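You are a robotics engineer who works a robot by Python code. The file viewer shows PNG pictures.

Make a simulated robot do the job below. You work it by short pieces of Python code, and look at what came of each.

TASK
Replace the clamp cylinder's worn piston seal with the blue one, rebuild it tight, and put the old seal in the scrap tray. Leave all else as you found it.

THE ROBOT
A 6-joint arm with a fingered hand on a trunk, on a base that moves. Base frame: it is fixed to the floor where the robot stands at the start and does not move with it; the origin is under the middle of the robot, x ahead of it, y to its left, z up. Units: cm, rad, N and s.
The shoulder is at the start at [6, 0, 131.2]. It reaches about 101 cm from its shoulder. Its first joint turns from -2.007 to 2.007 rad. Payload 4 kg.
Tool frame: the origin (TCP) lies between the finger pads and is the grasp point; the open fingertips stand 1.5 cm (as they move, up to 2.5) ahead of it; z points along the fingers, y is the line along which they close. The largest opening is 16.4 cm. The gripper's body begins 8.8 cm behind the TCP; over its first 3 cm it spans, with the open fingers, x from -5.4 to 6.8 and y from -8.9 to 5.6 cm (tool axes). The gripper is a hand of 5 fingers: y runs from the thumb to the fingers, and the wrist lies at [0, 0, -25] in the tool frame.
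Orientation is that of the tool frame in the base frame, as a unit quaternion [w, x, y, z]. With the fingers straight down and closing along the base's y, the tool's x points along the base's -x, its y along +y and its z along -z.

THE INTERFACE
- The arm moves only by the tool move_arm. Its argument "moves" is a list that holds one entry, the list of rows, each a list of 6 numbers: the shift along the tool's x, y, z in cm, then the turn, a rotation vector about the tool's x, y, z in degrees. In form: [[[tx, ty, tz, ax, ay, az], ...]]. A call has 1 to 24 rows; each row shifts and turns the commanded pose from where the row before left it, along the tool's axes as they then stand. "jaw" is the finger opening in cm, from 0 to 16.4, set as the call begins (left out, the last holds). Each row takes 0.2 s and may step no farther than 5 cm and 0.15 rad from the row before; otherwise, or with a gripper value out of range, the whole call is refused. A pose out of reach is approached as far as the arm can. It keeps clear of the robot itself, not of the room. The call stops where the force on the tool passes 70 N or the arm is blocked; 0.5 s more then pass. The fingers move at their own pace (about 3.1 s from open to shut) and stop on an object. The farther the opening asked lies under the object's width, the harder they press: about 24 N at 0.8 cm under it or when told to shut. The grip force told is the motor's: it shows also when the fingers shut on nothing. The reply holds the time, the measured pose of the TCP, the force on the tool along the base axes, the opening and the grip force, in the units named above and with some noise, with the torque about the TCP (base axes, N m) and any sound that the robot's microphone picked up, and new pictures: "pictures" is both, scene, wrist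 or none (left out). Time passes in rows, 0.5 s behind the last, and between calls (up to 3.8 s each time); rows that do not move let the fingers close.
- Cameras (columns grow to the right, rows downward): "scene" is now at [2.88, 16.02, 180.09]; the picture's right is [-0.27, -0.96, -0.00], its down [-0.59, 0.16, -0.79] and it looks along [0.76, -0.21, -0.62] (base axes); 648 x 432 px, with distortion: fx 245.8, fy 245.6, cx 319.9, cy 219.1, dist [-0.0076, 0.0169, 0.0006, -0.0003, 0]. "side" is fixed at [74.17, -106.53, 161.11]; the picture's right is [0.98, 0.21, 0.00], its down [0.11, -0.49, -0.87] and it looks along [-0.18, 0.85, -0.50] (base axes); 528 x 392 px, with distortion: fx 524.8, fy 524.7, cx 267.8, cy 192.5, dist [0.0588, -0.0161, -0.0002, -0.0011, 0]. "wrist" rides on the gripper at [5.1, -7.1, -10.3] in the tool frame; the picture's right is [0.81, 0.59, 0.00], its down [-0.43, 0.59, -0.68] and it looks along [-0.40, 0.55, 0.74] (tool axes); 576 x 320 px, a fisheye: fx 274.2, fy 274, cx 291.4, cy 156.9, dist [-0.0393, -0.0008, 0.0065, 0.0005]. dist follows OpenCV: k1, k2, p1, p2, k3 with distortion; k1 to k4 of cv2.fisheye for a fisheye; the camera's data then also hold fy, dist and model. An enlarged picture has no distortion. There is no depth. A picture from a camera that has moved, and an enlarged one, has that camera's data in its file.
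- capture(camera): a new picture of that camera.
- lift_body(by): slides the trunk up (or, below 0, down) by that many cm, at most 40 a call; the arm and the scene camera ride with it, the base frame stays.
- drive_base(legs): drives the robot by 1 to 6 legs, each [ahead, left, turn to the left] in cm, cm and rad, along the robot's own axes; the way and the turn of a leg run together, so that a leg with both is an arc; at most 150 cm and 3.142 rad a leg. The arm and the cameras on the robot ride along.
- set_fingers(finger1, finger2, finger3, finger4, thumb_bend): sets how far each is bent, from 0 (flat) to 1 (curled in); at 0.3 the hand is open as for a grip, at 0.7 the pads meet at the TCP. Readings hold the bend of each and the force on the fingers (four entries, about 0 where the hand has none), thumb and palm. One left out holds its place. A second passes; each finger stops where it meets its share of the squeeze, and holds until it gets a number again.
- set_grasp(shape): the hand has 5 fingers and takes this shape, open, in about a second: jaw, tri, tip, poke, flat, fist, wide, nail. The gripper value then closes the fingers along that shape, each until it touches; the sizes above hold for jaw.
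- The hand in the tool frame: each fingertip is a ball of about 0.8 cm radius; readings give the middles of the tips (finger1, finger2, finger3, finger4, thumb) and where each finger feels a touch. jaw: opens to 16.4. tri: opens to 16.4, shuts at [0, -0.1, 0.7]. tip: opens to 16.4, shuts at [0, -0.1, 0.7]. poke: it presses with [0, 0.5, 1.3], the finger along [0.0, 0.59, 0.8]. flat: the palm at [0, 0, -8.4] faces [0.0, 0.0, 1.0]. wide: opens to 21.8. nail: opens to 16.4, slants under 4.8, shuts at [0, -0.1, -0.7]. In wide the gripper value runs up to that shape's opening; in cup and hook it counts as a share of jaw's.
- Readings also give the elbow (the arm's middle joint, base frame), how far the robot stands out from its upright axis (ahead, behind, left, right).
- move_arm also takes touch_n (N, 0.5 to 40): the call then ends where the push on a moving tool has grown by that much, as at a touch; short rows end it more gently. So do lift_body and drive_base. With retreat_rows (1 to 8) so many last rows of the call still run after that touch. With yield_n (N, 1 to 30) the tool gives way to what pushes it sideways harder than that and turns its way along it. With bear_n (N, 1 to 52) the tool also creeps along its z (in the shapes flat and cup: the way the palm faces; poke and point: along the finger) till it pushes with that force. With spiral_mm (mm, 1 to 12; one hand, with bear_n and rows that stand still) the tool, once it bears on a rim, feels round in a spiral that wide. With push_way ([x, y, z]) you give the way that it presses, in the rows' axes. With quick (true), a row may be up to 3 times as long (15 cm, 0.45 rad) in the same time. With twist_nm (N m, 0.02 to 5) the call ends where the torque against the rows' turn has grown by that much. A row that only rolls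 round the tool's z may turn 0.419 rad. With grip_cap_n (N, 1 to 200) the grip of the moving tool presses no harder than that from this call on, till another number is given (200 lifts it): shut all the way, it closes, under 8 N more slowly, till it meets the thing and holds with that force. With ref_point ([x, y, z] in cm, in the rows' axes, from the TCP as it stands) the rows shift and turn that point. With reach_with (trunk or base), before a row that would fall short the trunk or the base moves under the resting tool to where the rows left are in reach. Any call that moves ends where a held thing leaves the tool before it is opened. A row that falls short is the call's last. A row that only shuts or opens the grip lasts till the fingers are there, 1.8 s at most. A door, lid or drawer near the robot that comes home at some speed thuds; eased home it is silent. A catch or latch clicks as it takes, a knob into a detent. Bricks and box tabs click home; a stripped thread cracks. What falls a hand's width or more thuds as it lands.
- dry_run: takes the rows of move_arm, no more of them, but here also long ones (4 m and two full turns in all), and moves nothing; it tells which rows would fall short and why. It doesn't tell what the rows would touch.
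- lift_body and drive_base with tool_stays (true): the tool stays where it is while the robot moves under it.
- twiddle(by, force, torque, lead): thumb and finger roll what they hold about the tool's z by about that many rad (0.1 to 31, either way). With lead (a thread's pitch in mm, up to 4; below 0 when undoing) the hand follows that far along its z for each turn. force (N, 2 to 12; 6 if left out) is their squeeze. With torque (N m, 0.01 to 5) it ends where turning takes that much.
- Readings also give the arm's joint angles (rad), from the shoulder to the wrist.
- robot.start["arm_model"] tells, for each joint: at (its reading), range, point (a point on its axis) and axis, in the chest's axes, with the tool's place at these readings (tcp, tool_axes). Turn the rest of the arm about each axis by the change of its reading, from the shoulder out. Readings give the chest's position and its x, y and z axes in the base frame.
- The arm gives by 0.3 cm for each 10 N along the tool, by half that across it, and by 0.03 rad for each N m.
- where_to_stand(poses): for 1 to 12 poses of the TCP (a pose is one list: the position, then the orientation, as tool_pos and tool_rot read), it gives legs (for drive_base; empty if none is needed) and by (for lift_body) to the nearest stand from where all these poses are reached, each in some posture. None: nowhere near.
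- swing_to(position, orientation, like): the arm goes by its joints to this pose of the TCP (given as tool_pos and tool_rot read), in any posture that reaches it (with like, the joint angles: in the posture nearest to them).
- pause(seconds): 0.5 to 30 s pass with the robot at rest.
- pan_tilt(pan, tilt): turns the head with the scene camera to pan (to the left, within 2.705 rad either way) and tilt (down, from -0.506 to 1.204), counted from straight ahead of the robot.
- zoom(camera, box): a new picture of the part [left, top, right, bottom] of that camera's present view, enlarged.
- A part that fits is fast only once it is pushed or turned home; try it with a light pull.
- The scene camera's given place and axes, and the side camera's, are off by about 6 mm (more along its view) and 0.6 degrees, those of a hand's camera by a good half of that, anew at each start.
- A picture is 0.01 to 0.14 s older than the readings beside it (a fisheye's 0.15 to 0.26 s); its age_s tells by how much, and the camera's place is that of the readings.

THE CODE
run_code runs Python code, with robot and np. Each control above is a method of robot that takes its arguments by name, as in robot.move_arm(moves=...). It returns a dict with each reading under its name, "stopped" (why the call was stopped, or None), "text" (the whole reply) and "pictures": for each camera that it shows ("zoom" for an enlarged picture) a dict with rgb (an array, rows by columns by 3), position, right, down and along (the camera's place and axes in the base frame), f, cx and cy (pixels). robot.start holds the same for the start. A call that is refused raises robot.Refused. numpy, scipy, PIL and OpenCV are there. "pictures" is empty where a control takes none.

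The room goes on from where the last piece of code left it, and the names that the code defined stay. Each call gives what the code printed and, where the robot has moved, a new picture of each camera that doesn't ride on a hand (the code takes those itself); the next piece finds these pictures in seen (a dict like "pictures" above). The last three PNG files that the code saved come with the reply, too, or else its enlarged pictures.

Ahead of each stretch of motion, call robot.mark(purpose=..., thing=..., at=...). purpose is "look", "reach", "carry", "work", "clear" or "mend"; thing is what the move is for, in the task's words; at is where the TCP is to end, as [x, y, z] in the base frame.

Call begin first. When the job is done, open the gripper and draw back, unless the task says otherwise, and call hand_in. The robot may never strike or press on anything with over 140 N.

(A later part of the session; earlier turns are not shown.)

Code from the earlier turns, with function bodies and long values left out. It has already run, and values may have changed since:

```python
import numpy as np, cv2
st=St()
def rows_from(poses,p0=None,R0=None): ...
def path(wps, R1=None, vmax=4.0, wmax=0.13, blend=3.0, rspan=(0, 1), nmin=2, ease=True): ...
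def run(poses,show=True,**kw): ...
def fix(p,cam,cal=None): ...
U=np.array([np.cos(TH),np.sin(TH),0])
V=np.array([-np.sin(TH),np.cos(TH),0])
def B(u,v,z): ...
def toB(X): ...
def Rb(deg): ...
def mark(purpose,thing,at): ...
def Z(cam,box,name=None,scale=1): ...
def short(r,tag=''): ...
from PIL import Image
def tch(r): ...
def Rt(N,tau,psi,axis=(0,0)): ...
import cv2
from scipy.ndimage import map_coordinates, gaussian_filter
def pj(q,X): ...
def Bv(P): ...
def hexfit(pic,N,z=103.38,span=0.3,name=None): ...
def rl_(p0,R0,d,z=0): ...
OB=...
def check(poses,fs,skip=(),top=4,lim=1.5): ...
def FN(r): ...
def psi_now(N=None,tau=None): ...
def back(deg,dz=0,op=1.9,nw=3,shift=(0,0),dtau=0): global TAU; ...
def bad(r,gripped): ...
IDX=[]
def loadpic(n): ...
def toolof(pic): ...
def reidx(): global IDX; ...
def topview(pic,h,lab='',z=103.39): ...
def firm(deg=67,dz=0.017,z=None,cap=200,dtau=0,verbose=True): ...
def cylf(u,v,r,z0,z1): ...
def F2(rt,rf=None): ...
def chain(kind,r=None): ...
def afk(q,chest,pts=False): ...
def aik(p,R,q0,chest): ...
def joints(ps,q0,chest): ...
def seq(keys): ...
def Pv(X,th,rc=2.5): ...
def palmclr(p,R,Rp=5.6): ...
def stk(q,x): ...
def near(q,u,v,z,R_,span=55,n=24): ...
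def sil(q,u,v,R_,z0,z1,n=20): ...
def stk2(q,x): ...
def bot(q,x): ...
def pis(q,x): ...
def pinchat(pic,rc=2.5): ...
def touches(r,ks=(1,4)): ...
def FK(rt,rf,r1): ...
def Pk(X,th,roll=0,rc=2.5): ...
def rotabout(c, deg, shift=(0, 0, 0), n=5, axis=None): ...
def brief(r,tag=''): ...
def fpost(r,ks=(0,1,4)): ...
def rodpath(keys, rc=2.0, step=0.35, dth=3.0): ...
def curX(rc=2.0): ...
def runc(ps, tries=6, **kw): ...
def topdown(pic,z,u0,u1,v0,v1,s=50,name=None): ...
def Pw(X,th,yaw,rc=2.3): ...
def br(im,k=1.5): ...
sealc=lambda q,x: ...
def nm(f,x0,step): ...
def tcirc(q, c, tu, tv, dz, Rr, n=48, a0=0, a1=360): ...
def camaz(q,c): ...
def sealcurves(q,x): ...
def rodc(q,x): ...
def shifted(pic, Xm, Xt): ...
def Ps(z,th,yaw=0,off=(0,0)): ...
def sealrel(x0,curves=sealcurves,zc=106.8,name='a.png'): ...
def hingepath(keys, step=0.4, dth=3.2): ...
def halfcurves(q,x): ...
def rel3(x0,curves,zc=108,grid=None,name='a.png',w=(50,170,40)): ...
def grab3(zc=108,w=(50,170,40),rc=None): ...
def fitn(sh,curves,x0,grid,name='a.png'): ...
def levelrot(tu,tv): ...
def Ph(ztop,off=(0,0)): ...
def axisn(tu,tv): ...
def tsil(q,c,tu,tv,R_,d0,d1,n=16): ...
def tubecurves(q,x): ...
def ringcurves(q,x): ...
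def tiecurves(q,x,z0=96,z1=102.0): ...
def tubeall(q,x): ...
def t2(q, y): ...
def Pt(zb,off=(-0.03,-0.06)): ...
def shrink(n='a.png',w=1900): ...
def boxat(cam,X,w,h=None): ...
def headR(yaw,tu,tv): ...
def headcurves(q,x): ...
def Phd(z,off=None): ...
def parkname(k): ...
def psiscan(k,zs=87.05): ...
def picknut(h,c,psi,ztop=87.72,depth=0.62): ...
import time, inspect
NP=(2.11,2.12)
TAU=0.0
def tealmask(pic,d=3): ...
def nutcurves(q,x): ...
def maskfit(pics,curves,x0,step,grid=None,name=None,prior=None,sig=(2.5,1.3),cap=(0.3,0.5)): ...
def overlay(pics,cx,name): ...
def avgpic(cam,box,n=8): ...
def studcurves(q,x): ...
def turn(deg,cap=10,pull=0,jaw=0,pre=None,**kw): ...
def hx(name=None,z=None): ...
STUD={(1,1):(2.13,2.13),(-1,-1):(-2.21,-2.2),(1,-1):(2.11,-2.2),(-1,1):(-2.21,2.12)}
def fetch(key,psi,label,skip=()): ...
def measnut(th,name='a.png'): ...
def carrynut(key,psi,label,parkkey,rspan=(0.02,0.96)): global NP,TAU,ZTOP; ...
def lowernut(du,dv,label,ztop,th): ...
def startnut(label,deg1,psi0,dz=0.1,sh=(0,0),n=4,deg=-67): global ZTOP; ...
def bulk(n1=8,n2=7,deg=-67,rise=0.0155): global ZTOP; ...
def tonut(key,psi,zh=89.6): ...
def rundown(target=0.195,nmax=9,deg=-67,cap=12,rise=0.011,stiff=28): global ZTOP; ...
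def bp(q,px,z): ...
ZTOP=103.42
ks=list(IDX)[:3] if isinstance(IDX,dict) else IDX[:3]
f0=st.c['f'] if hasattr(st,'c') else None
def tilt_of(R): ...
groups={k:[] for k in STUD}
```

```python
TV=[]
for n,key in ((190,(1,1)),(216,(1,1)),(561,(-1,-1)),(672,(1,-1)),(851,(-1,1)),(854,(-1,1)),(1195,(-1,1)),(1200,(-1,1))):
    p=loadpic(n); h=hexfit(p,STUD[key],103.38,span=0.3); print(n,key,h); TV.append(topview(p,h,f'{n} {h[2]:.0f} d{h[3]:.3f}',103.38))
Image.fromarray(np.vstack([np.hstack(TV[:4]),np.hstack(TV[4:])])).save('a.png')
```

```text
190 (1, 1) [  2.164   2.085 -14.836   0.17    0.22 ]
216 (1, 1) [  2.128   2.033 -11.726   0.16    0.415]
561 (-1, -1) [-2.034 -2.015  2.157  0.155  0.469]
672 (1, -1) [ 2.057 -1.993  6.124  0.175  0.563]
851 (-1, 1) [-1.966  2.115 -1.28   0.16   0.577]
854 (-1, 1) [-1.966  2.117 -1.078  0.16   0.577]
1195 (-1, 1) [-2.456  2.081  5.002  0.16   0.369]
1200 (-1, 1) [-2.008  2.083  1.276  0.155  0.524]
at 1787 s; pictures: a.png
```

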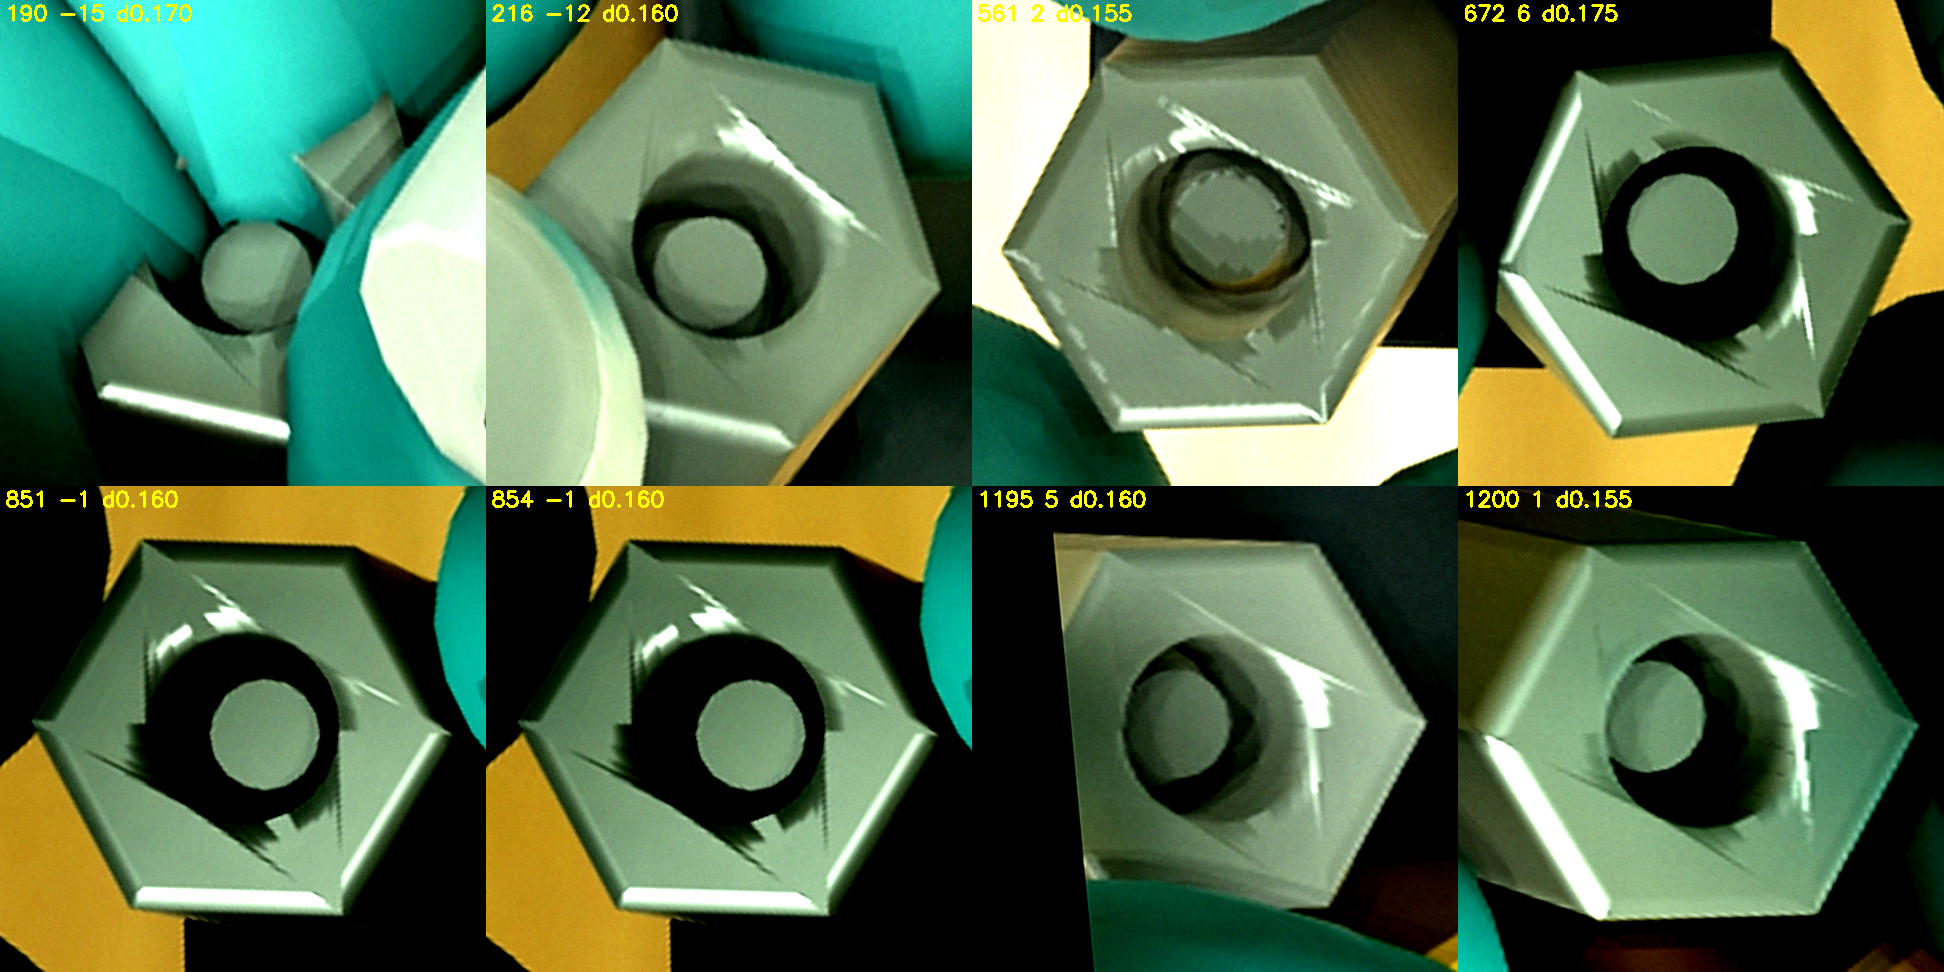

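```python
ANG={(1,1):[-1303,2.3],(-1,-1):[-1301,15.4],(1,-1):[-1295,-12.4],(-1,1):[-1378,5.1]}
def note_ang(h,lo=-4):
    key=tuple(int(x) for x in np.sign(NP)); d=(ANG[key][1]-h[2]-lo)%60+lo; ANG[key]=[ANG[key][0]-d,float(h[2])]; st.h=h; print('   turned %.0f -> %.0f'%(d,ANG[key][0])); return d
def tighten(n,deg=-64,minturn=8):
    TV=[]
    for i in range(n):
        h=firm(deg,dz=0.004)
        if h is None: break
        TV.append(st.tv)
        if note_ang(h)<minturn: break
    if TV: Image.fromarray(cv2.resize(np.hstack(TV),None,fx=0.7,fy=0.7,interpolation=cv2.INTER_AREA)).save('a.png')
tighten(1)
```

```text
turn t=1788.7 B=[ -2.13   2.38 103.16] F=[-2.7, 2.3, 3.9] Mz=0.15 w=0.88 g=23.8 ff=[13.2, 15.9, 22.9] 
      |2: F13.2 r1.10 l-0.32 z-0.76 (in0.54 lat0.35 dn0.65) |3: F15.9 r1.26 l-0.44 z-0.63 (in0.41 lat0.36 dn0.68) |5: F22.9 r1.26 l0.03 z-0.94 (in0.65 lat0.11 dn0.68)
    nut [-2.123  2.071  4.493  0.18   0.429] nut-tcp [ 0.09 -0.13]
   turned 1 -> -1379
at 1791 s; pictures: scene, side, a.png
```

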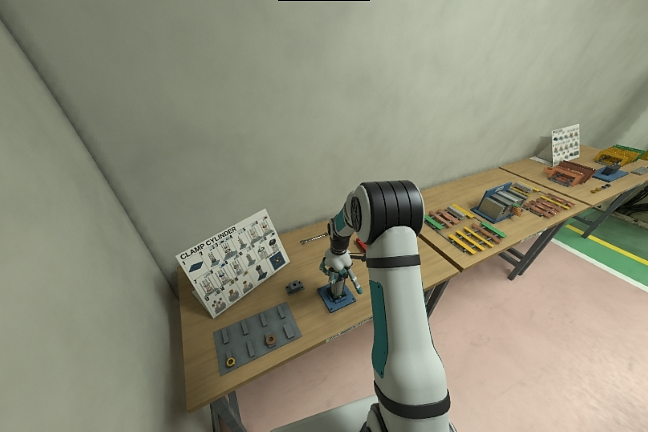

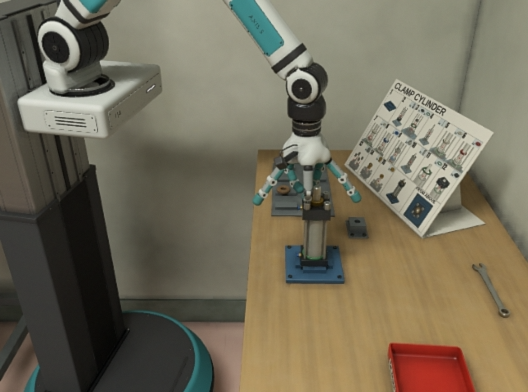

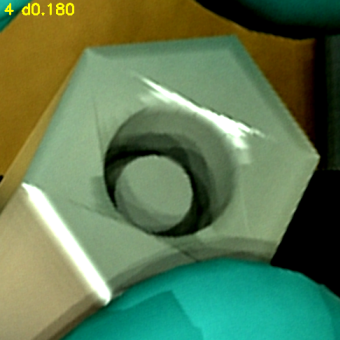

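```python
OB['nut-1+1']=cylf(-2.16,2.14,0.75,102,103.41)
CP={(1,1):(2.19,2.14),(-1,-1):(-2.06,-2.15),(1,-1):(2.15,-2.2),(-1,1):(-2.11,2.19)}
nutname=lambda k:'nut%+d%+d'%k
def hop(key,psi,label,zt=103.04,zup=105.0,tau=2.0,dry=False,via=None):
    global NP,TAU,ZTOP
    k0=tuple(int(x) for x in np.sign(NP)); p0=st.cp.copy(); R0=st.cR.copy(); b0=toB(p0); N=CP[key]
    R1=Rt(key,tau,psi); pre=[(p0+[0,0,0.6],R0)]; st.cp=pre[0][0]
    mid=(b0[:2]+np.array(N))/2; mid=mid/np.linalg.norm(mid)*3.3 if via is None else np.array(via)
    ps=pre+path([B(b0[0],b0[1],zup),B(*mid,zup+0.2),B(*N,zup),B(*N,zt)],R1,vmax=2.0,blend=[0.8,2,0.8],rspan=(0.12,0.86),wmax=0.147); st.cp=p0
    skip=[s for k in (k0,key) for s in (nutname(k),'tie%+d%+d'%k)]
    hi=[x for x in ps if x[0][2]>103.8]
    d=check(hi,FN(1.9),skip=skip,top=3,lim=3); far=[x for x in ps if min(np.hypot(*(toB(x[0])[:2]-n)) for n in (b0[:2],np.array(N)))>0.25]; d2=check(far,FN(1.9),top=3,lim=3); print(len(ps))
    if dry or min(d,d2)<0.15: print('not run'); return None
    mark('reach',label,ps[-1][0]); r=run(ps,jaw=1.9,show=False); short(r,'at'); tch(r)
    NP=STUD[key]; TAU=tau; ZTOP=103.41
    if bad(r,False): print('!!'); return None
    h=hx(); note_ang(h,-30); return r
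hop((1,1),-88,'nut 1',dry=True)
```

```text
clear: [('rod', -0.02, 'f5', 10), ('nut-1-1', 0.81, 'f5', 0), ('tie-1-1', 1.08, 'f5', 0)]
  clear: [('rod', -0.02, 'f5', 8), ('nut+1+1', 1.58, 'f3', 8), ('nut-1+1', 1.68, 'f5', 0)]
18
not run
at 1791 s; pictures: none, as the robot has not moved
```

```python
def orbit(key,psi,zt=103.04,zup=104.9,tau=2.0,bulge=0.5,lead=0,n=None):
    k0=tuple(int(x) for x in np.sign(NP)); p0=st.cp.copy(); R0=st.cR.copy(); b0=toB(p0); N=np.array(CP[key]); ps0=psi_now()
    if ps0<-280: ps0+=360
    a0,a1=np.arctan2(b0[1],b0[0]),np.arctan2(N[1],N[0]); a1=a0+(a1-a0+np.pi)%(2*np.pi)-np.pi; r0,r1=np.hypot(*b0[:2]),np.hypot(*N)
    for n in range(6,22):
        k=np.arange(n)+0.5; w=np.minimum(1,np.minimum(k,n-k)/1.6); f=np.cumsum(w)/w.sum(); ps=[(p0+[0,0,0.55],R0),(p0+[0,0,1.3],R0)]
        for j,s in enumerate(f):
            a=a0+(a1-a0)*s; rr=r0+(r1-r0)*s+bulge*np.sin(np.pi*s); xy=rr*np.array([np.cos(a),np.sin(a)]); z=zup-(0.25 if j==n-1 else 0)
            ps.append((B(xy[0],xy[1],z),Rt(xy,TAU+(tau-TAU)*s,ps0+(psi-ps0)*s+lead*np.sin(np.pi*s))))
        ps+=[(B(*N,zt+0.8),Rt(key,tau,psi)),(B(*N,zt+0.25),Rt(key,tau,psi)),(B(*N,zt),Rt(key,tau,psi))]
        if max(np.linalg.norm(x[3:]) for x in rows_from(ps))<8.5: break
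    return ps
def hop(key,psi,label,dry=False,**kw):
    global NP,TAU,ZTOP
    k0=tuple(int(x) for x in np.sign(NP)); ps=orbit(key,psi,**kw)
    skip=[s for k in (k0,key) for s in (nutname(k),'tie%+d%+d'%k)]
    d=check(ps[1:-2],FN(1.9),skip=skip,top=3,lim=3); d2=check(ps[2:-3],FN(1.9),top=3,lim=3); print(len(ps))
    if dry or min(d,d2)<0.15 or len(ps)>24: print('not run'); return None
    mark('reach',label,ps[-1][0]); r=run(ps,jaw=1.9,show=False); short(r,'at'); tch(r)
    NP=STUD[key]; TAU=kw.get('tau',2.0); ZTOP=103.41
    if bad(r,False): print('!!'); return None
    h=hx(); note_ang(h,-30); return r
r=hop((1,1),-89,'nut 1',lead=-6)
if r: mark('work','nut 1: tighten',st.cp); tighten(4,-63,minturn=15)
```

```text
clear: [('rod', 0.42, 'f5', 15), ('bush', 1.01, 'f5', 16), ('nut-1-1', 1.1, 'f5', 0)]
  clear: [('rod', 0.42, 'f5', 14), ('nut-1+1', 1.43, 'f5', 14), ('nut+1+1', 1.44, 'f3', 9)]
20
at t=1795.7 B=[  2.16   2.18 102.85] F=[-0.8, -0.3, 0.8] Mz=-0.03 w=1.9 g=0.0 ff=[0.0, 0.1, 0.4] 
      |5: F0.4 r1.81 l0.01 z-0.76 (in-1.70 lat-0.02 dn0.35)
   nut [ 2.29   2.109 -0.83   0.2    0.539] tcp [  2.2    2.19 102.98] psi -89.0
   turned 3 -> -1306
turn t=1797.5 B=[  2.26   2.17 102.92] F=[1.5, -1.1, 3.7] Mz=0.1 w=0.86 g=24.8 ff=[14.7, 16.0, 20.0] 
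      |2: F14.7 r1.32 l-0.19 z-0.79 (in0.64 lat0.41 dn0.74) |3: F16.0 r1.27 l-0.31 z-0.69 (in0.62 lat0.19 dn0.60) |5: F20.0 r1.19 l-0.06 z-0.75 (in0.45 lat-0.04 dn0.55)
    nut [ 2.225  2.221 16.463  0.185  0.538] nut-tcp [ 0.09 -0.08]
   turned 43 -> -1349
turn t=1801.1 B=[  2.24   2.19 103.13] F=[1.1, 1.4, 1.6] Mz=0.11 w=0.93 g=23.5 ff=[13.1, 12.8, 20.4] 
      |2: F13.1 r1.37 l-0.27 z-0.79 (in0.62 lat0.09 dn0.65) |3: F12.8 r1.30 l-0.34 z-0.80 (in0.57 lat0.36 dn0.77) |5: F20.4 r1.24 l0.07 z-0.80 (in0.52 lat-0.05 dn0.56)
    nut [2.187 2.107 2.746 0.185 0.537] nut-tcp [ 0.06 -0.04]
   turned 14 -> -1363
at 1803 s; pictures: scene, side, a.png
```

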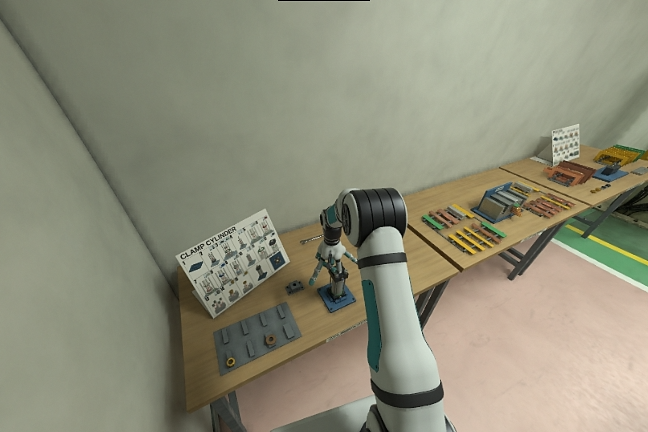

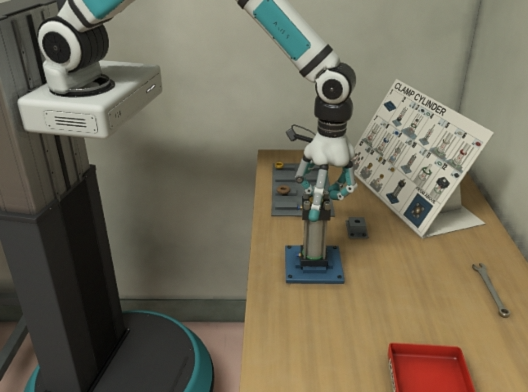

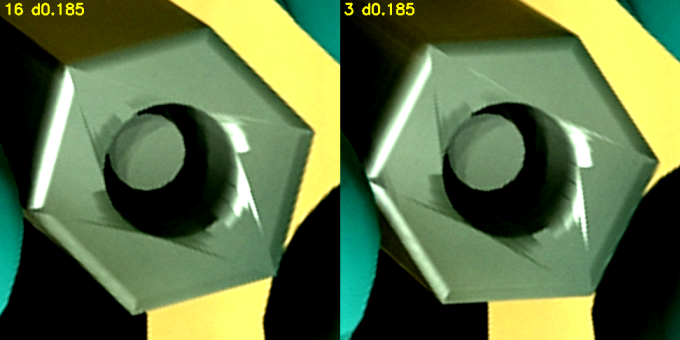

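```python
reidx()
def streak(pic,h,z):
    q=fix(pic,'wrist'); g=pic['rgb'].astype(float).mean(2); E=[]
    for k in range(3):
        a=np.radians(h[2]-30+60*k); t=np.array([np.cos(a),np.sin(a)]); n=np.array([-t[1],t[0]]); e=[]
        for sn in (1,-1):
            for stt in (1,-1):
                ts=stt*np.linspace(0.28,0.45,14); os_=sn*np.linspace(0.28,0.43,31)
                G=h[:2]+ts[:,None,None]*t+os_[None,:,None]*n; uv=pj(q,Bv(np.c_[G.reshape(-1,2),np.full(14*31,z)])); I=map_coordinates(g,[uv[:,1],uv[:,0]],order=1).reshape(14,31)
                pr=np.median(I,0); e.append(min(np.abs(pr-gaussian_filter(pr,3)).max()/max(np.median(I),1),0.08))
        E.append(np.mean(e))
    k=int(np.argmin(E)); return (h[2]-30+60*k-30)%180,np.round(E,3)
DATA=[]; t0=time.time()
for n,cam,d in IDX:
    if cam!='wrist' or abs(d['f']-2149)>5: continue
    p,R=toolof(d); t=toB(p)
    if t[2]>103.9 or t[2]<102 or abs(abs(t[0])-2.15)>0.6 or abs(abs(t[1])-2.15)>0.6: continue
    if time.time()-t0>200: print('cut at',n); break
    if n<1500 and n%2: continue
    key=(int(np.sign(t[0])),int(np.sign(t[1]))); pic=loadpic(n); z=103.38 if t[2]<103.1 else t[2]+0.35
    h=hexfit(pic,STUD[key],z,span=0.15)
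    if h[4]<0.38: continue
    a,E=streak(pic,h,z); DATA.append((n,key,h[2],h[3],a,tilt_of(R),h[4],E))
print(len(DATA),time.time()-t0)
for x in DATA: print(x[0],x[1],'hex %.0f d %.3f ang %.0f tilt %.0f'%x[2:6],'res %.3f'%(((x[3]-0.16-x[4]/3600)+0.0125)%0.05-0.0125),x[7])
```

```text
89 28.46010422706604
438 (1, 1) hex 9 d 0.215 ang 9 tilt 15 res 0.002 [0.037 0.014 0.028]
450 (1, 1) hex 11 d 0.280 ang 71 tilt 15 res 0.000 [0.017 0.07  0.005]
458 (1, 1) hex 12 d 0.340 ang 72 tilt 15 res 0.010 [0.017 0.069 0.003]
462 (1, 1) hex 9 d 0.360 ang 129 tilt 15 res 0.014 [0.009 0.042 0.049]
468 (1, 1) hex 9 d 0.400 ang 69 tilt 15 res 0.021 [0.034 0.075 0.003]
672 (1, -1) hex 6 d 0.175 ang 6 tilt 15 res 0.013 [0.064 0.004 0.042]
680 (1, -1) hex 9 d 0.185 ang 9 tilt 15 res 0.022 [0.062 0.004 0.041]
686 (1, -1) hex 10 d 0.175 ang 10 tilt 15 res 0.012 [0.061 0.003 0.042]
692 (1, -1) hex 11 d 0.175 ang 11 tilt 15 res 0.012 [0.06  0.004 0.042]
746 (1, -1) hex 13 d 0.170 ang 13 tilt 15 res 0.006 [0.059 0.004 0.042]
748 (1, -1) hex 13 d 0.175 ang 13 tilt 15 res 0.011 [0.059 0.004 0.042]
790 (1, -1) hex 19 d 0.165 ang 19 tilt 15 res -0.000 [0.054 0.005 0.042]
792 (1, -1) hex 19 d 0.165 ang 19 tilt 15 res -0.000 [0.051 0.004 0.042]
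794 (1, -1) hex 19 d 0.165 ang 19 tilt 15 res -0.000 [0.054 0.005 0.042]
804 (1, -1) hex 24 d 0.170 ang 24 tilt 16 res 0.003 [0.041 0.005 0.039]
814 (1, -1) hex -26 d 0.170 ang 34 tilt 15 res 0.001 [0.039 0.031 0.004]
832 (1, -1) hex -26 d 0.180 ang 34 tilt 16 res 0.011 [0.013 0.065 0.003]
842 (1, -1) hex -26 d 0.175 ang 34 tilt 15 res 0.006 [0.01  0.064 0.004]
854 (-1, 1) hex -1 d 0.160 ang 179 tilt 15 res 0.000 [0.08  0.005 0.021]
856 (-1, 1) hex -1 d 0.165 ang 179 tilt 15 res 0.005 [0.08  0.007 0.022]
868 (-1, 1) hex -2 d 0.185 ang 178 tilt 15 res 0.025 [0.076 0.004 0.024]
882 (-1, 1) hex 1 d 0.170 ang 1 tilt 15 res 0.010 [0.036 0.001 0.016]
900 (1, -1) hex -26 d 0.230 ang 34 tilt 15 res 0.010 [0.042 0.045 0.013]
950 (1, -1) hex -25 d 0.200 ang 155 tilt 3 res -0.003 [0.029 0.014 0.015]
966 (1, -1) hex -25 d 0.195 ang 155 tilt 2 res -0.008 [0.036 0.013 0.024]
1054 (1, -1) hex -26 d 0.190 ang 94 tilt 12 res 0.004 [0.004 0.019 0.079]
1066 (1, -1) hex -20 d 0.300 ang 100 tilt 12 res 0.012 [0.006 0.022 0.063]
1100 (1, -1) hex -19 d 0.280 ang 161 tilt 12 res 0.025 [0.072 0.005 0.037]
1106 (1, -1) hex -20 d 0.320 ang 40 tilt 12 res -0.001 [0.042 0.03  0.006]
1112 (1, -1) hex -17 d 0.310 ang 163 tilt 11 res 0.005 [0.067 0.004 0.036]
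1118 (1, -1) hex -13 d 0.380 ang 107 tilt 11 res -0.010 [0.003 0.015 0.072]
1124 (1, -1) hex -12 d 0.420 ang 48 tilt 10 res -0.003 [0.038 0.028 0.005]
1130 (1, -1) hex -11 d 0.440 ang 169 tilt 10 res 0.033 [0.075 0.005 0.039]
1164 (1, -1) hex -13 d 0.895 ang 107 tilt 8 res 0.005 [0.004 0.011 0.072]
1170 (1, -1) hex -9 d 0.565 ang 51 tilt 7 res -0.009 [0.041 0.021 0.005]
1200 (-1, 1) hex 1 d 0.155 ang 1 tilt 11 res -0.005 [0.037 0.004 0.011]
1208 (-1, 1) hex 9 d 0.165 ang 9 tilt 11 res 0.002 [0.02  0.005 0.007]
1244 (-1, 1) hex -23 d 0.170 ang 37 tilt 13 res -0.000 [0.014 0.011 0.004]
1270 (-1, 1) hex 16 d 0.180 ang 76 tilt 2 res -0.001 [0.021 0.011 0.004]
1280 (-1, 1) hex 29 d 0.225 ang 89 tilt 2 res -0.010 [0.012 0.016 0.005]
1296 (-1, 1) hex 6 d 0.325 ang 66 tilt 2 res -0.003 [0.027 0.008 0.005]
1302 (-1, 1) hex 19 d 0.360 ang 19 tilt 2 res -0.005 [0.033 0.004 0.025]
1308 (-1, 1) hex -26 d 0.390 ang 154 tilt 2 res 0.037 [0.049 0.004 0.007]
1314 (-1, 1) hex -17 d 0.425 ang 103 tilt 2 res 0.036 [0.005 0.012 0.021]
1320 (-1, 1) hex 2 d 0.475 ang 62 tilt 2 res -0.002 [0.028 0.007 0.004]
1326 (-1, 1) hex 10 d 0.515 ang 10 tilt 2 res 0.002 [0.033 0.004 0.023]
1332 (-1, 1) hex 25 d 0.545 ang 145 tilt 2 res -0.005 [0.004 0.006 0.043]
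2036 (1, 1) hex -5 d 0.545 ang 55 tilt 2 res 0.020 [0.022 0.027 0.013]
2040 (1, 1) hex -4 d 0.535 ang 176 tilt 2 res 0.026 [0.042 0.005 0.006]
2049 (1, 1) hex 22 d 0.480 ang 142 tilt 2 res 0.031 [0.005 0.012 0.02 ]
2065 (1, 1) hex -10 d 0.365 ang 110 tilt 2 res 0.024 [0.005 0.019 0.009]
2082 (1, 1) hex -14 d 0.260 ang 106 tilt 2 res 0.021 [0.005 0.025 0.008]
2085 (1, 1) hex -16 d 0.240 ang 44 tilt 2 res 0.018 [0.017 0.022 0.006]
2088 (1, 1) hex -3 d 0.230 ang 177 tilt 2 res 0.021 [0.042 0.005 0.008]
2091 (1, 1) hex 16 d 0.240 ang 136 tilt 2 res -0.008 [0.006 0.011 0.011]
2094 (1, 1) hex -22 d 0.210 ang 98 tilt 2 res 0.023 [0.004 0.02  0.008]
2097 (1, 1) hex 3 d 0.190 ang 63 tilt 2 res 0.013 [0.02  0.018 0.006]
2121 (-1, -1) hex -2 d 0.680 ang 118 tilt 2 res 0.037 [0.005 0.013 0.073]
2130 (-1, -1) hex 13 d 0.520 ang 73 tilt 2 res -0.010 [0.023 0.06  0.005]
2148 (-1, -1) hex -14 d 0.390 ang 166 tilt 2 res 0.034 [0.061 0.005 0.04 ]
2163 (-1, -1) hex 11 d 0.250 ang 131 tilt 2 res 0.004 [0.006 0.024 0.071]
2166 (-1, -1) hex 21 d 0.260 ang 81 tilt 2 res 0.027 [0.019 0.06  0.007]
2169 (-1, -1) hex -12 d 0.245 ang 48 tilt 2 res 0.022 [0.032 0.019 0.012]
2172 (-1, -1) hex 9 d 0.220 ang 9 tilt 2 res 0.007 [0.029 0.005 0.042]
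2175 (-1, -1) hex -5 d 0.215 ang 175 tilt 2 res 0.006 [0.054 0.005 0.038]
2178 (-1, -1) hex -21 d 0.235 ang 159 tilt 2 res 0.031 [0.068 0.012 0.04 ]
2181 (-1, -1) hex -21 d 0.225 ang 159 tilt 2 res 0.021 [0.072 0.008 0.034]
2184 (-1, -1) hex 27 d 0.235 ang 147 tilt 2 res 0.034 [0.011 0.037 0.064]
2187 (-1, -1) hex 16 d 0.205 ang 136 tilt 2 res 0.007 [0.006 0.03  0.073]
2213 (1, -1) hex 25 d 0.545 ang 25 tilt 2 res 0.028 [0.027 0.006 0.023]
2222 (1, -1) hex -21 d 0.480 ang 39 tilt 2 res 0.009 [0.03  0.006 0.006]
2240 (1, -1) hex 11 d 0.355 ang 71 tilt 2 res 0.025 [0.023 0.008 0.004]
2255 (1, -1) hex -28 d 0.250 ang 32 tilt 2 res 0.031 [0.016 0.02  0.005]
2258 (1, -1) hex -15 d 0.230 ang 165 tilt 2 res 0.024 [0.027 0.005 0.008]
2261 (1, -1) hex -12 d 0.220 ang 108 tilt 2 res 0.030 [0.005 0.013 0.015]
2264 (1, -1) hex -13 d 0.195 ang 47 tilt 2 res 0.022 [0.017 0.014 0.004]
2291 (-1, 1) hex 2 d 0.550 ang 62 tilt 2 res 0.023 [0.022 0.016 0.004]
2300 (-1, 1) hex 1 d 0.480 ang 1 tilt 2 res 0.020 [0.032 0.004 0.01 ]
2316 (-1, 1) hex 28 d 0.365 ang 148 tilt 2 res 0.014 [0.004 0.005 0.027]
2331 (-1, 1) hex -1 d 0.265 ang 119 tilt 2 res 0.022 [0.006 0.01  0.014]
2335 (-1, 1) hex -2 d 0.240 ang 58 tilt 2 res 0.014 [0.016 0.016 0.004]
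2338 (-1, 1) hex -1 d 0.225 ang 179 tilt 2 res 0.015 [0.025 0.008 0.009]
2344 (-1, 1) hex -25 d 0.210 ang 95 tilt 2 res 0.024 [0.01  0.015 0.011]
2348 (-1, 1) hex -15 d 0.200 ang 45 tilt 2 res 0.028 [0.014 0.021 0.004]
2351 (-1, 1) hex 5 d 0.185 ang 5 tilt 2 res 0.024 [0.03  0.008 0.008]
2355 (-1, 1) hex 5 d 0.180 ang 65 tilt 2 res 0.002 [0.026 0.014 0.009]
2358 (1, 1) hex -1 d 0.200 ang 59 tilt 2 res 0.024 [0.027 0.013 0.005]
2361 (1, 1) hex 16 d 0.185 ang 16 tilt 2 res 0.021 [0.019 0.005 0.034]
2364 (1, 1) hex 3 d 0.185 ang 3 tilt 2 res 0.024 [0.036 0.004 0.031]
at 1803 s; pictures: none, as the robot has not moved
```

```python
CP[(1,1)]=tuple(toB(st.cp)[:2])
r=hop((1,-1),-179,'nut 3',lead=-6,zt=103.07)
if r: mark('work','nut 3: tighten',st.cp); tighten(4,-63,minturn=12)
```

```text
clear: [('rod', 0.42, 'f5', 0), ('bush', 1.05, 'f5', 16), ('nut-1+1', 1.12, 'f5', 0)]
  clear: [('rod', 0.43, 'f5', 14), ('nut+1+1', 1.41, 'f5', 14), ('nut+1-1', 1.43, 'f3', 9)]
20
at t=1807.1 B=[  2.15  -2.15 102.89] F=[-0.4, 0.6, 0.8] Mz=0.0 w=1.91 g=0.0 ff=[0.1, 0.0, 0.1] 
   nut [  2.145  -2.13  -13.111   0.2     0.517] tcp [  2.01  -2.14 102.9 ] psi -179.0
   turned 1 -> -1296
turn t=1809.0 B=[  1.97  -2.05 102.98] F=[0.3, 1.6, 1.1] Mz=0.15 w=0.84 g=24.4 ff=[10.8, 9.0, 17.1] 
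      |2: F10.8 r1.30 l-0.29 z-0.70 (in0.47 lat0.08 dn0.50) |3: F9.0 r1.05 l-0.17 z-0.67 (in0.47 lat-0.07 dn0.30) |5: F17.1 r1.18 l0.01 z-0.83 (in0.46 lat0.30 dn0.62)
    nut [ 2.127 -2.102  6.307  0.185  0.497] nut-tcp [ 0.11 -0.03]
   turned 41 -> -1336
turn t=1812.6 B=[  2.19  -2.12 103.21] F=[2.0, -1.1, 2.8] Mz=0.15 w=0.9 g=24.0 ff=[12.2, 14.9, 22.6] 
      |2: F12.2 r1.27 l-0.37 z-0.70 (in0.44 lat0.45 dn0.71) |3: F14.9 r1.32 l-0.33 z-0.70 (in0.49 lat0.31 dn0.70) |5: F22.6 r1.15 l-0.01 z-0.93 (in0.50 lat0.02 dn0.65)
    nut [ 2.088 -2.032 -0.253  0.18   0.459] nut-tcp [ 0.01 -0.  ]
   turned 7 -> -1343
at 1815 s; pictures: scene, side, a.png
```

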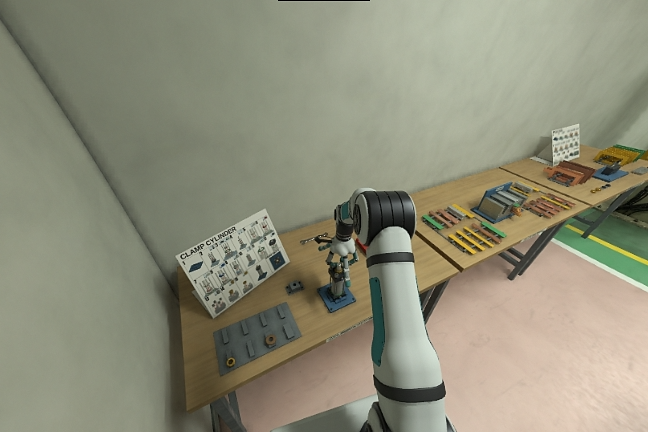

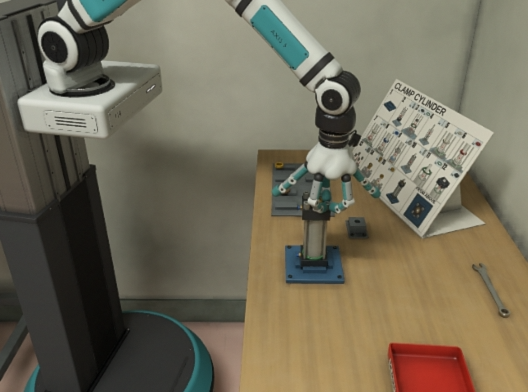

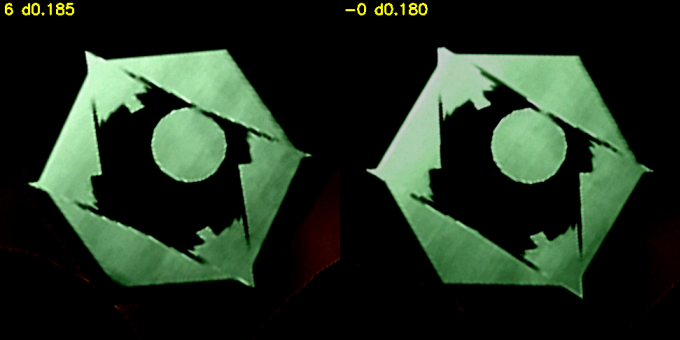

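```python
CP[(1,-1)]=tuple(toB(st.cp)[:2])
def hopover(key,psi,label,zt=103.05,tau=2.0,zup=107.3):
    global NP,TAU,ZTOP
    k0=tuple(int(x) for x in np.sign(NP)); p0=st.cp.copy(); R0=st.cR.copy(); b0=toB(p0); N=np.array(CP[key]); R1=Rt(key,tau,psi)
    pre=[(p0+[0,0,z],R0) for z in (0.55,1.6,2.9)]; st.cp=pre[-1][0]
    ps=pre+path([B(b0[0],b0[1],zup),B(*N,zup),B(*N,106.3)],R1,vmax=2.0,blend=[0.9,0.9],rspan=(0.05,0.97),wmax=0.147,ease=False); st.cp=p0
    ps+=[(B(*N,z),R1) for z in (105.0,zt+0.8,zt+0.25,zt)]
    skip=[s for k in (k0,key) for s in (nutname(k),'tie%+d%+d'%k)]
    d=check(ps[1:-2],FN(1.9),skip=skip,top=3,lim=3); print(len(ps))
    if d<0.15 or len(ps)>24: print('not run'); return None
    mark('reach',label,ps[-1][0]); r=run(ps,jaw=1.9,show=False); short(r,'at'); tch(r)
    NP=STUD[key]; TAU=tau; ZTOP=103.41
    if bad(r,False): print('!!'); return None
    h=hx(); note_ang(h,-30); return r
r=hopover((-1,-1),-124,'nut 2')
if r: mark('work','nut 2: tighten',st.cp); tighten(4,-65,minturn=10)
```

```text
clear: [('rod', 0.46, 'f5', 0), ('bush', 1.01, 'f2', 11), ('nut+1+1', 1.42, 'f5', 0)]
15
at t=1818.1 B=[ -1.97  -2.2  103.16] F=[-0.8, -0.1, 1.0] Mz=0.0 w=1.84 g=0.0 ff=[1.8, 0.0, 0.0] 
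      |2: F1.8 r1.73 l-0.07 z-0.72 (in-2.02 lat0.02 dn0.31)
!!
at 1818 s; pictures: scene, side
```

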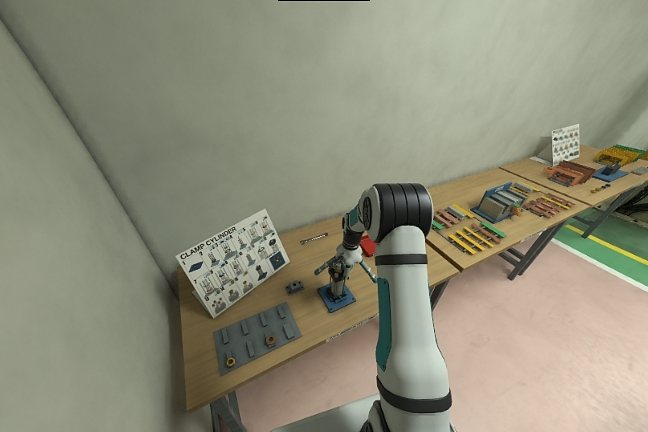

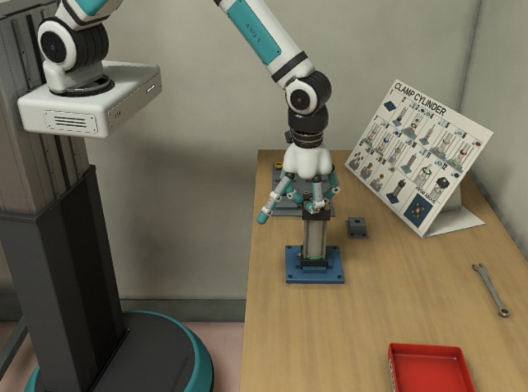

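```python
h=hx(); note_ang(h,-30)
def firm(deg=67,dz=0.017,z=None,cap=200,dtau=0,verbose=True,pre=(0,0,0),bk=None):
    sg=np.sign(deg); p0,R0=st.cp.copy()+pre[0]*U+pre[1]*V+np.array([0,0,pre[2]]),st.cR.copy()
    r=run([rl_(p0,R0,sg*x) for x in (0.5,1,1.5,2)]+[rl_(p0,R0,sg*2+(deg-sg*2)*k/3) for k in (1,2,3)],jaw=0,grip_cap_n=cap,show=False)
    if verbose: short(r,'turn'); tch(r)
    if bad(r,True): print('!!'); return None
    f=np.array(r['force']); sh=0.012*np.array([f@U,f@V])
    r=back(-deg if bk is None else bk,dz=dz*sg,dtau=dtau,shift=sh)
    if bad(r,False): short(r,'!! back'); tch(r); return None
    c=Z('wrist',[255,115,325,185],None,1); h=hexfit(c,NP,z or ZTOP,span=0.225); print('    nut',h,'nut-tcp',(h[:2]-toB(toolof(c)[0])[:2]).round(2)); st.c=c; st.tv=topview(c,h,f'{h[2]:.0f} d{h[3]:.3f}',z or ZTOP); return h
mark('work','nut 2: tighten',st.cp)
h=firm(-65,dz=0,dtau=1.2,pre=(-0.05,0,0.03))
if h is not None:
    note_ang(h); tighten(3,-65,minturn=10)
```

```text
nut [-1.954 -2.08  12.198  0.21   0.51 ] tcp [ -1.93  -2.07 103.  ] psi -124.0
   turned 3 -> -1304
turn t=1820.0 B=[ -2.31  -1.98 103.05] F=[-2.2, 1.2, 1.1] Mz=0.06 w=0.84 g=24.6 ff=[12.1, 12.1, 20.7] 
      |2: F12.1 r1.31 l-0.29 z-0.86 (in0.57 lat0.32 dn0.54) |3: F12.1 r1.17 l-0.24 z-0.84 (in0.56 lat0.26 dn0.71) |5: F20.7 r1.19 l0.02 z-0.72 (in0.46 lat0.13 dn0.67)
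    nut [ -2.045  -2.207 -29.342   0.215   0.47 ] nut-tcp [0.11 0.01]
   turned 42 -> -1346
turn t=1823.6 B=[ -2.19  -2.03 103.09] F=[-0.3, 0.9, 3.1] Mz=0.17 w=1.0 g=24.0 ff=[13.8, 11.0, 21.2] 
      |2: F13.8 r1.46 l-0.26 z-0.82 (in0.65 lat0.28 dn0.89) |3: F11.0 r1.39 l-0.19 z-0.79 (in0.67 lat0.10 dn0.65) |5: F21.2 r0.99 l0.01 z-0.81 (in0.37 lat0.32 dn0.64)
    nut [-2.135 -1.938 -0.267  0.18   0.512] nut-tcp [-0.    0.06]
   turned 31 -> -1377
turn t=1827.2 B=[ -2.05  -2.18 103.29] F=[0.6, 2.5, 4.0] Mz=0.18 w=0.93 g=24.1 ff=[12.7, 14.1, 23.3] 
      |2: F12.7 r1.42 l-0.33 z-0.78 (in0.65 lat0.35 dn0.69) |3: F14.1 r1.32 l-0.35 z-0.73 (in0.62 lat0.19 dn0.72) |5: F23.3 r1.14 l0.01 z-0.79 (in0.60 lat0.30 dn0.59)
    nut [-2.153 -2.053 -5.122  0.195  0.512] nut-tcp [ 0.08 -0.05]
   turned 5 -> -1382
at 1829 s; pictures: scene, side, a.png
```

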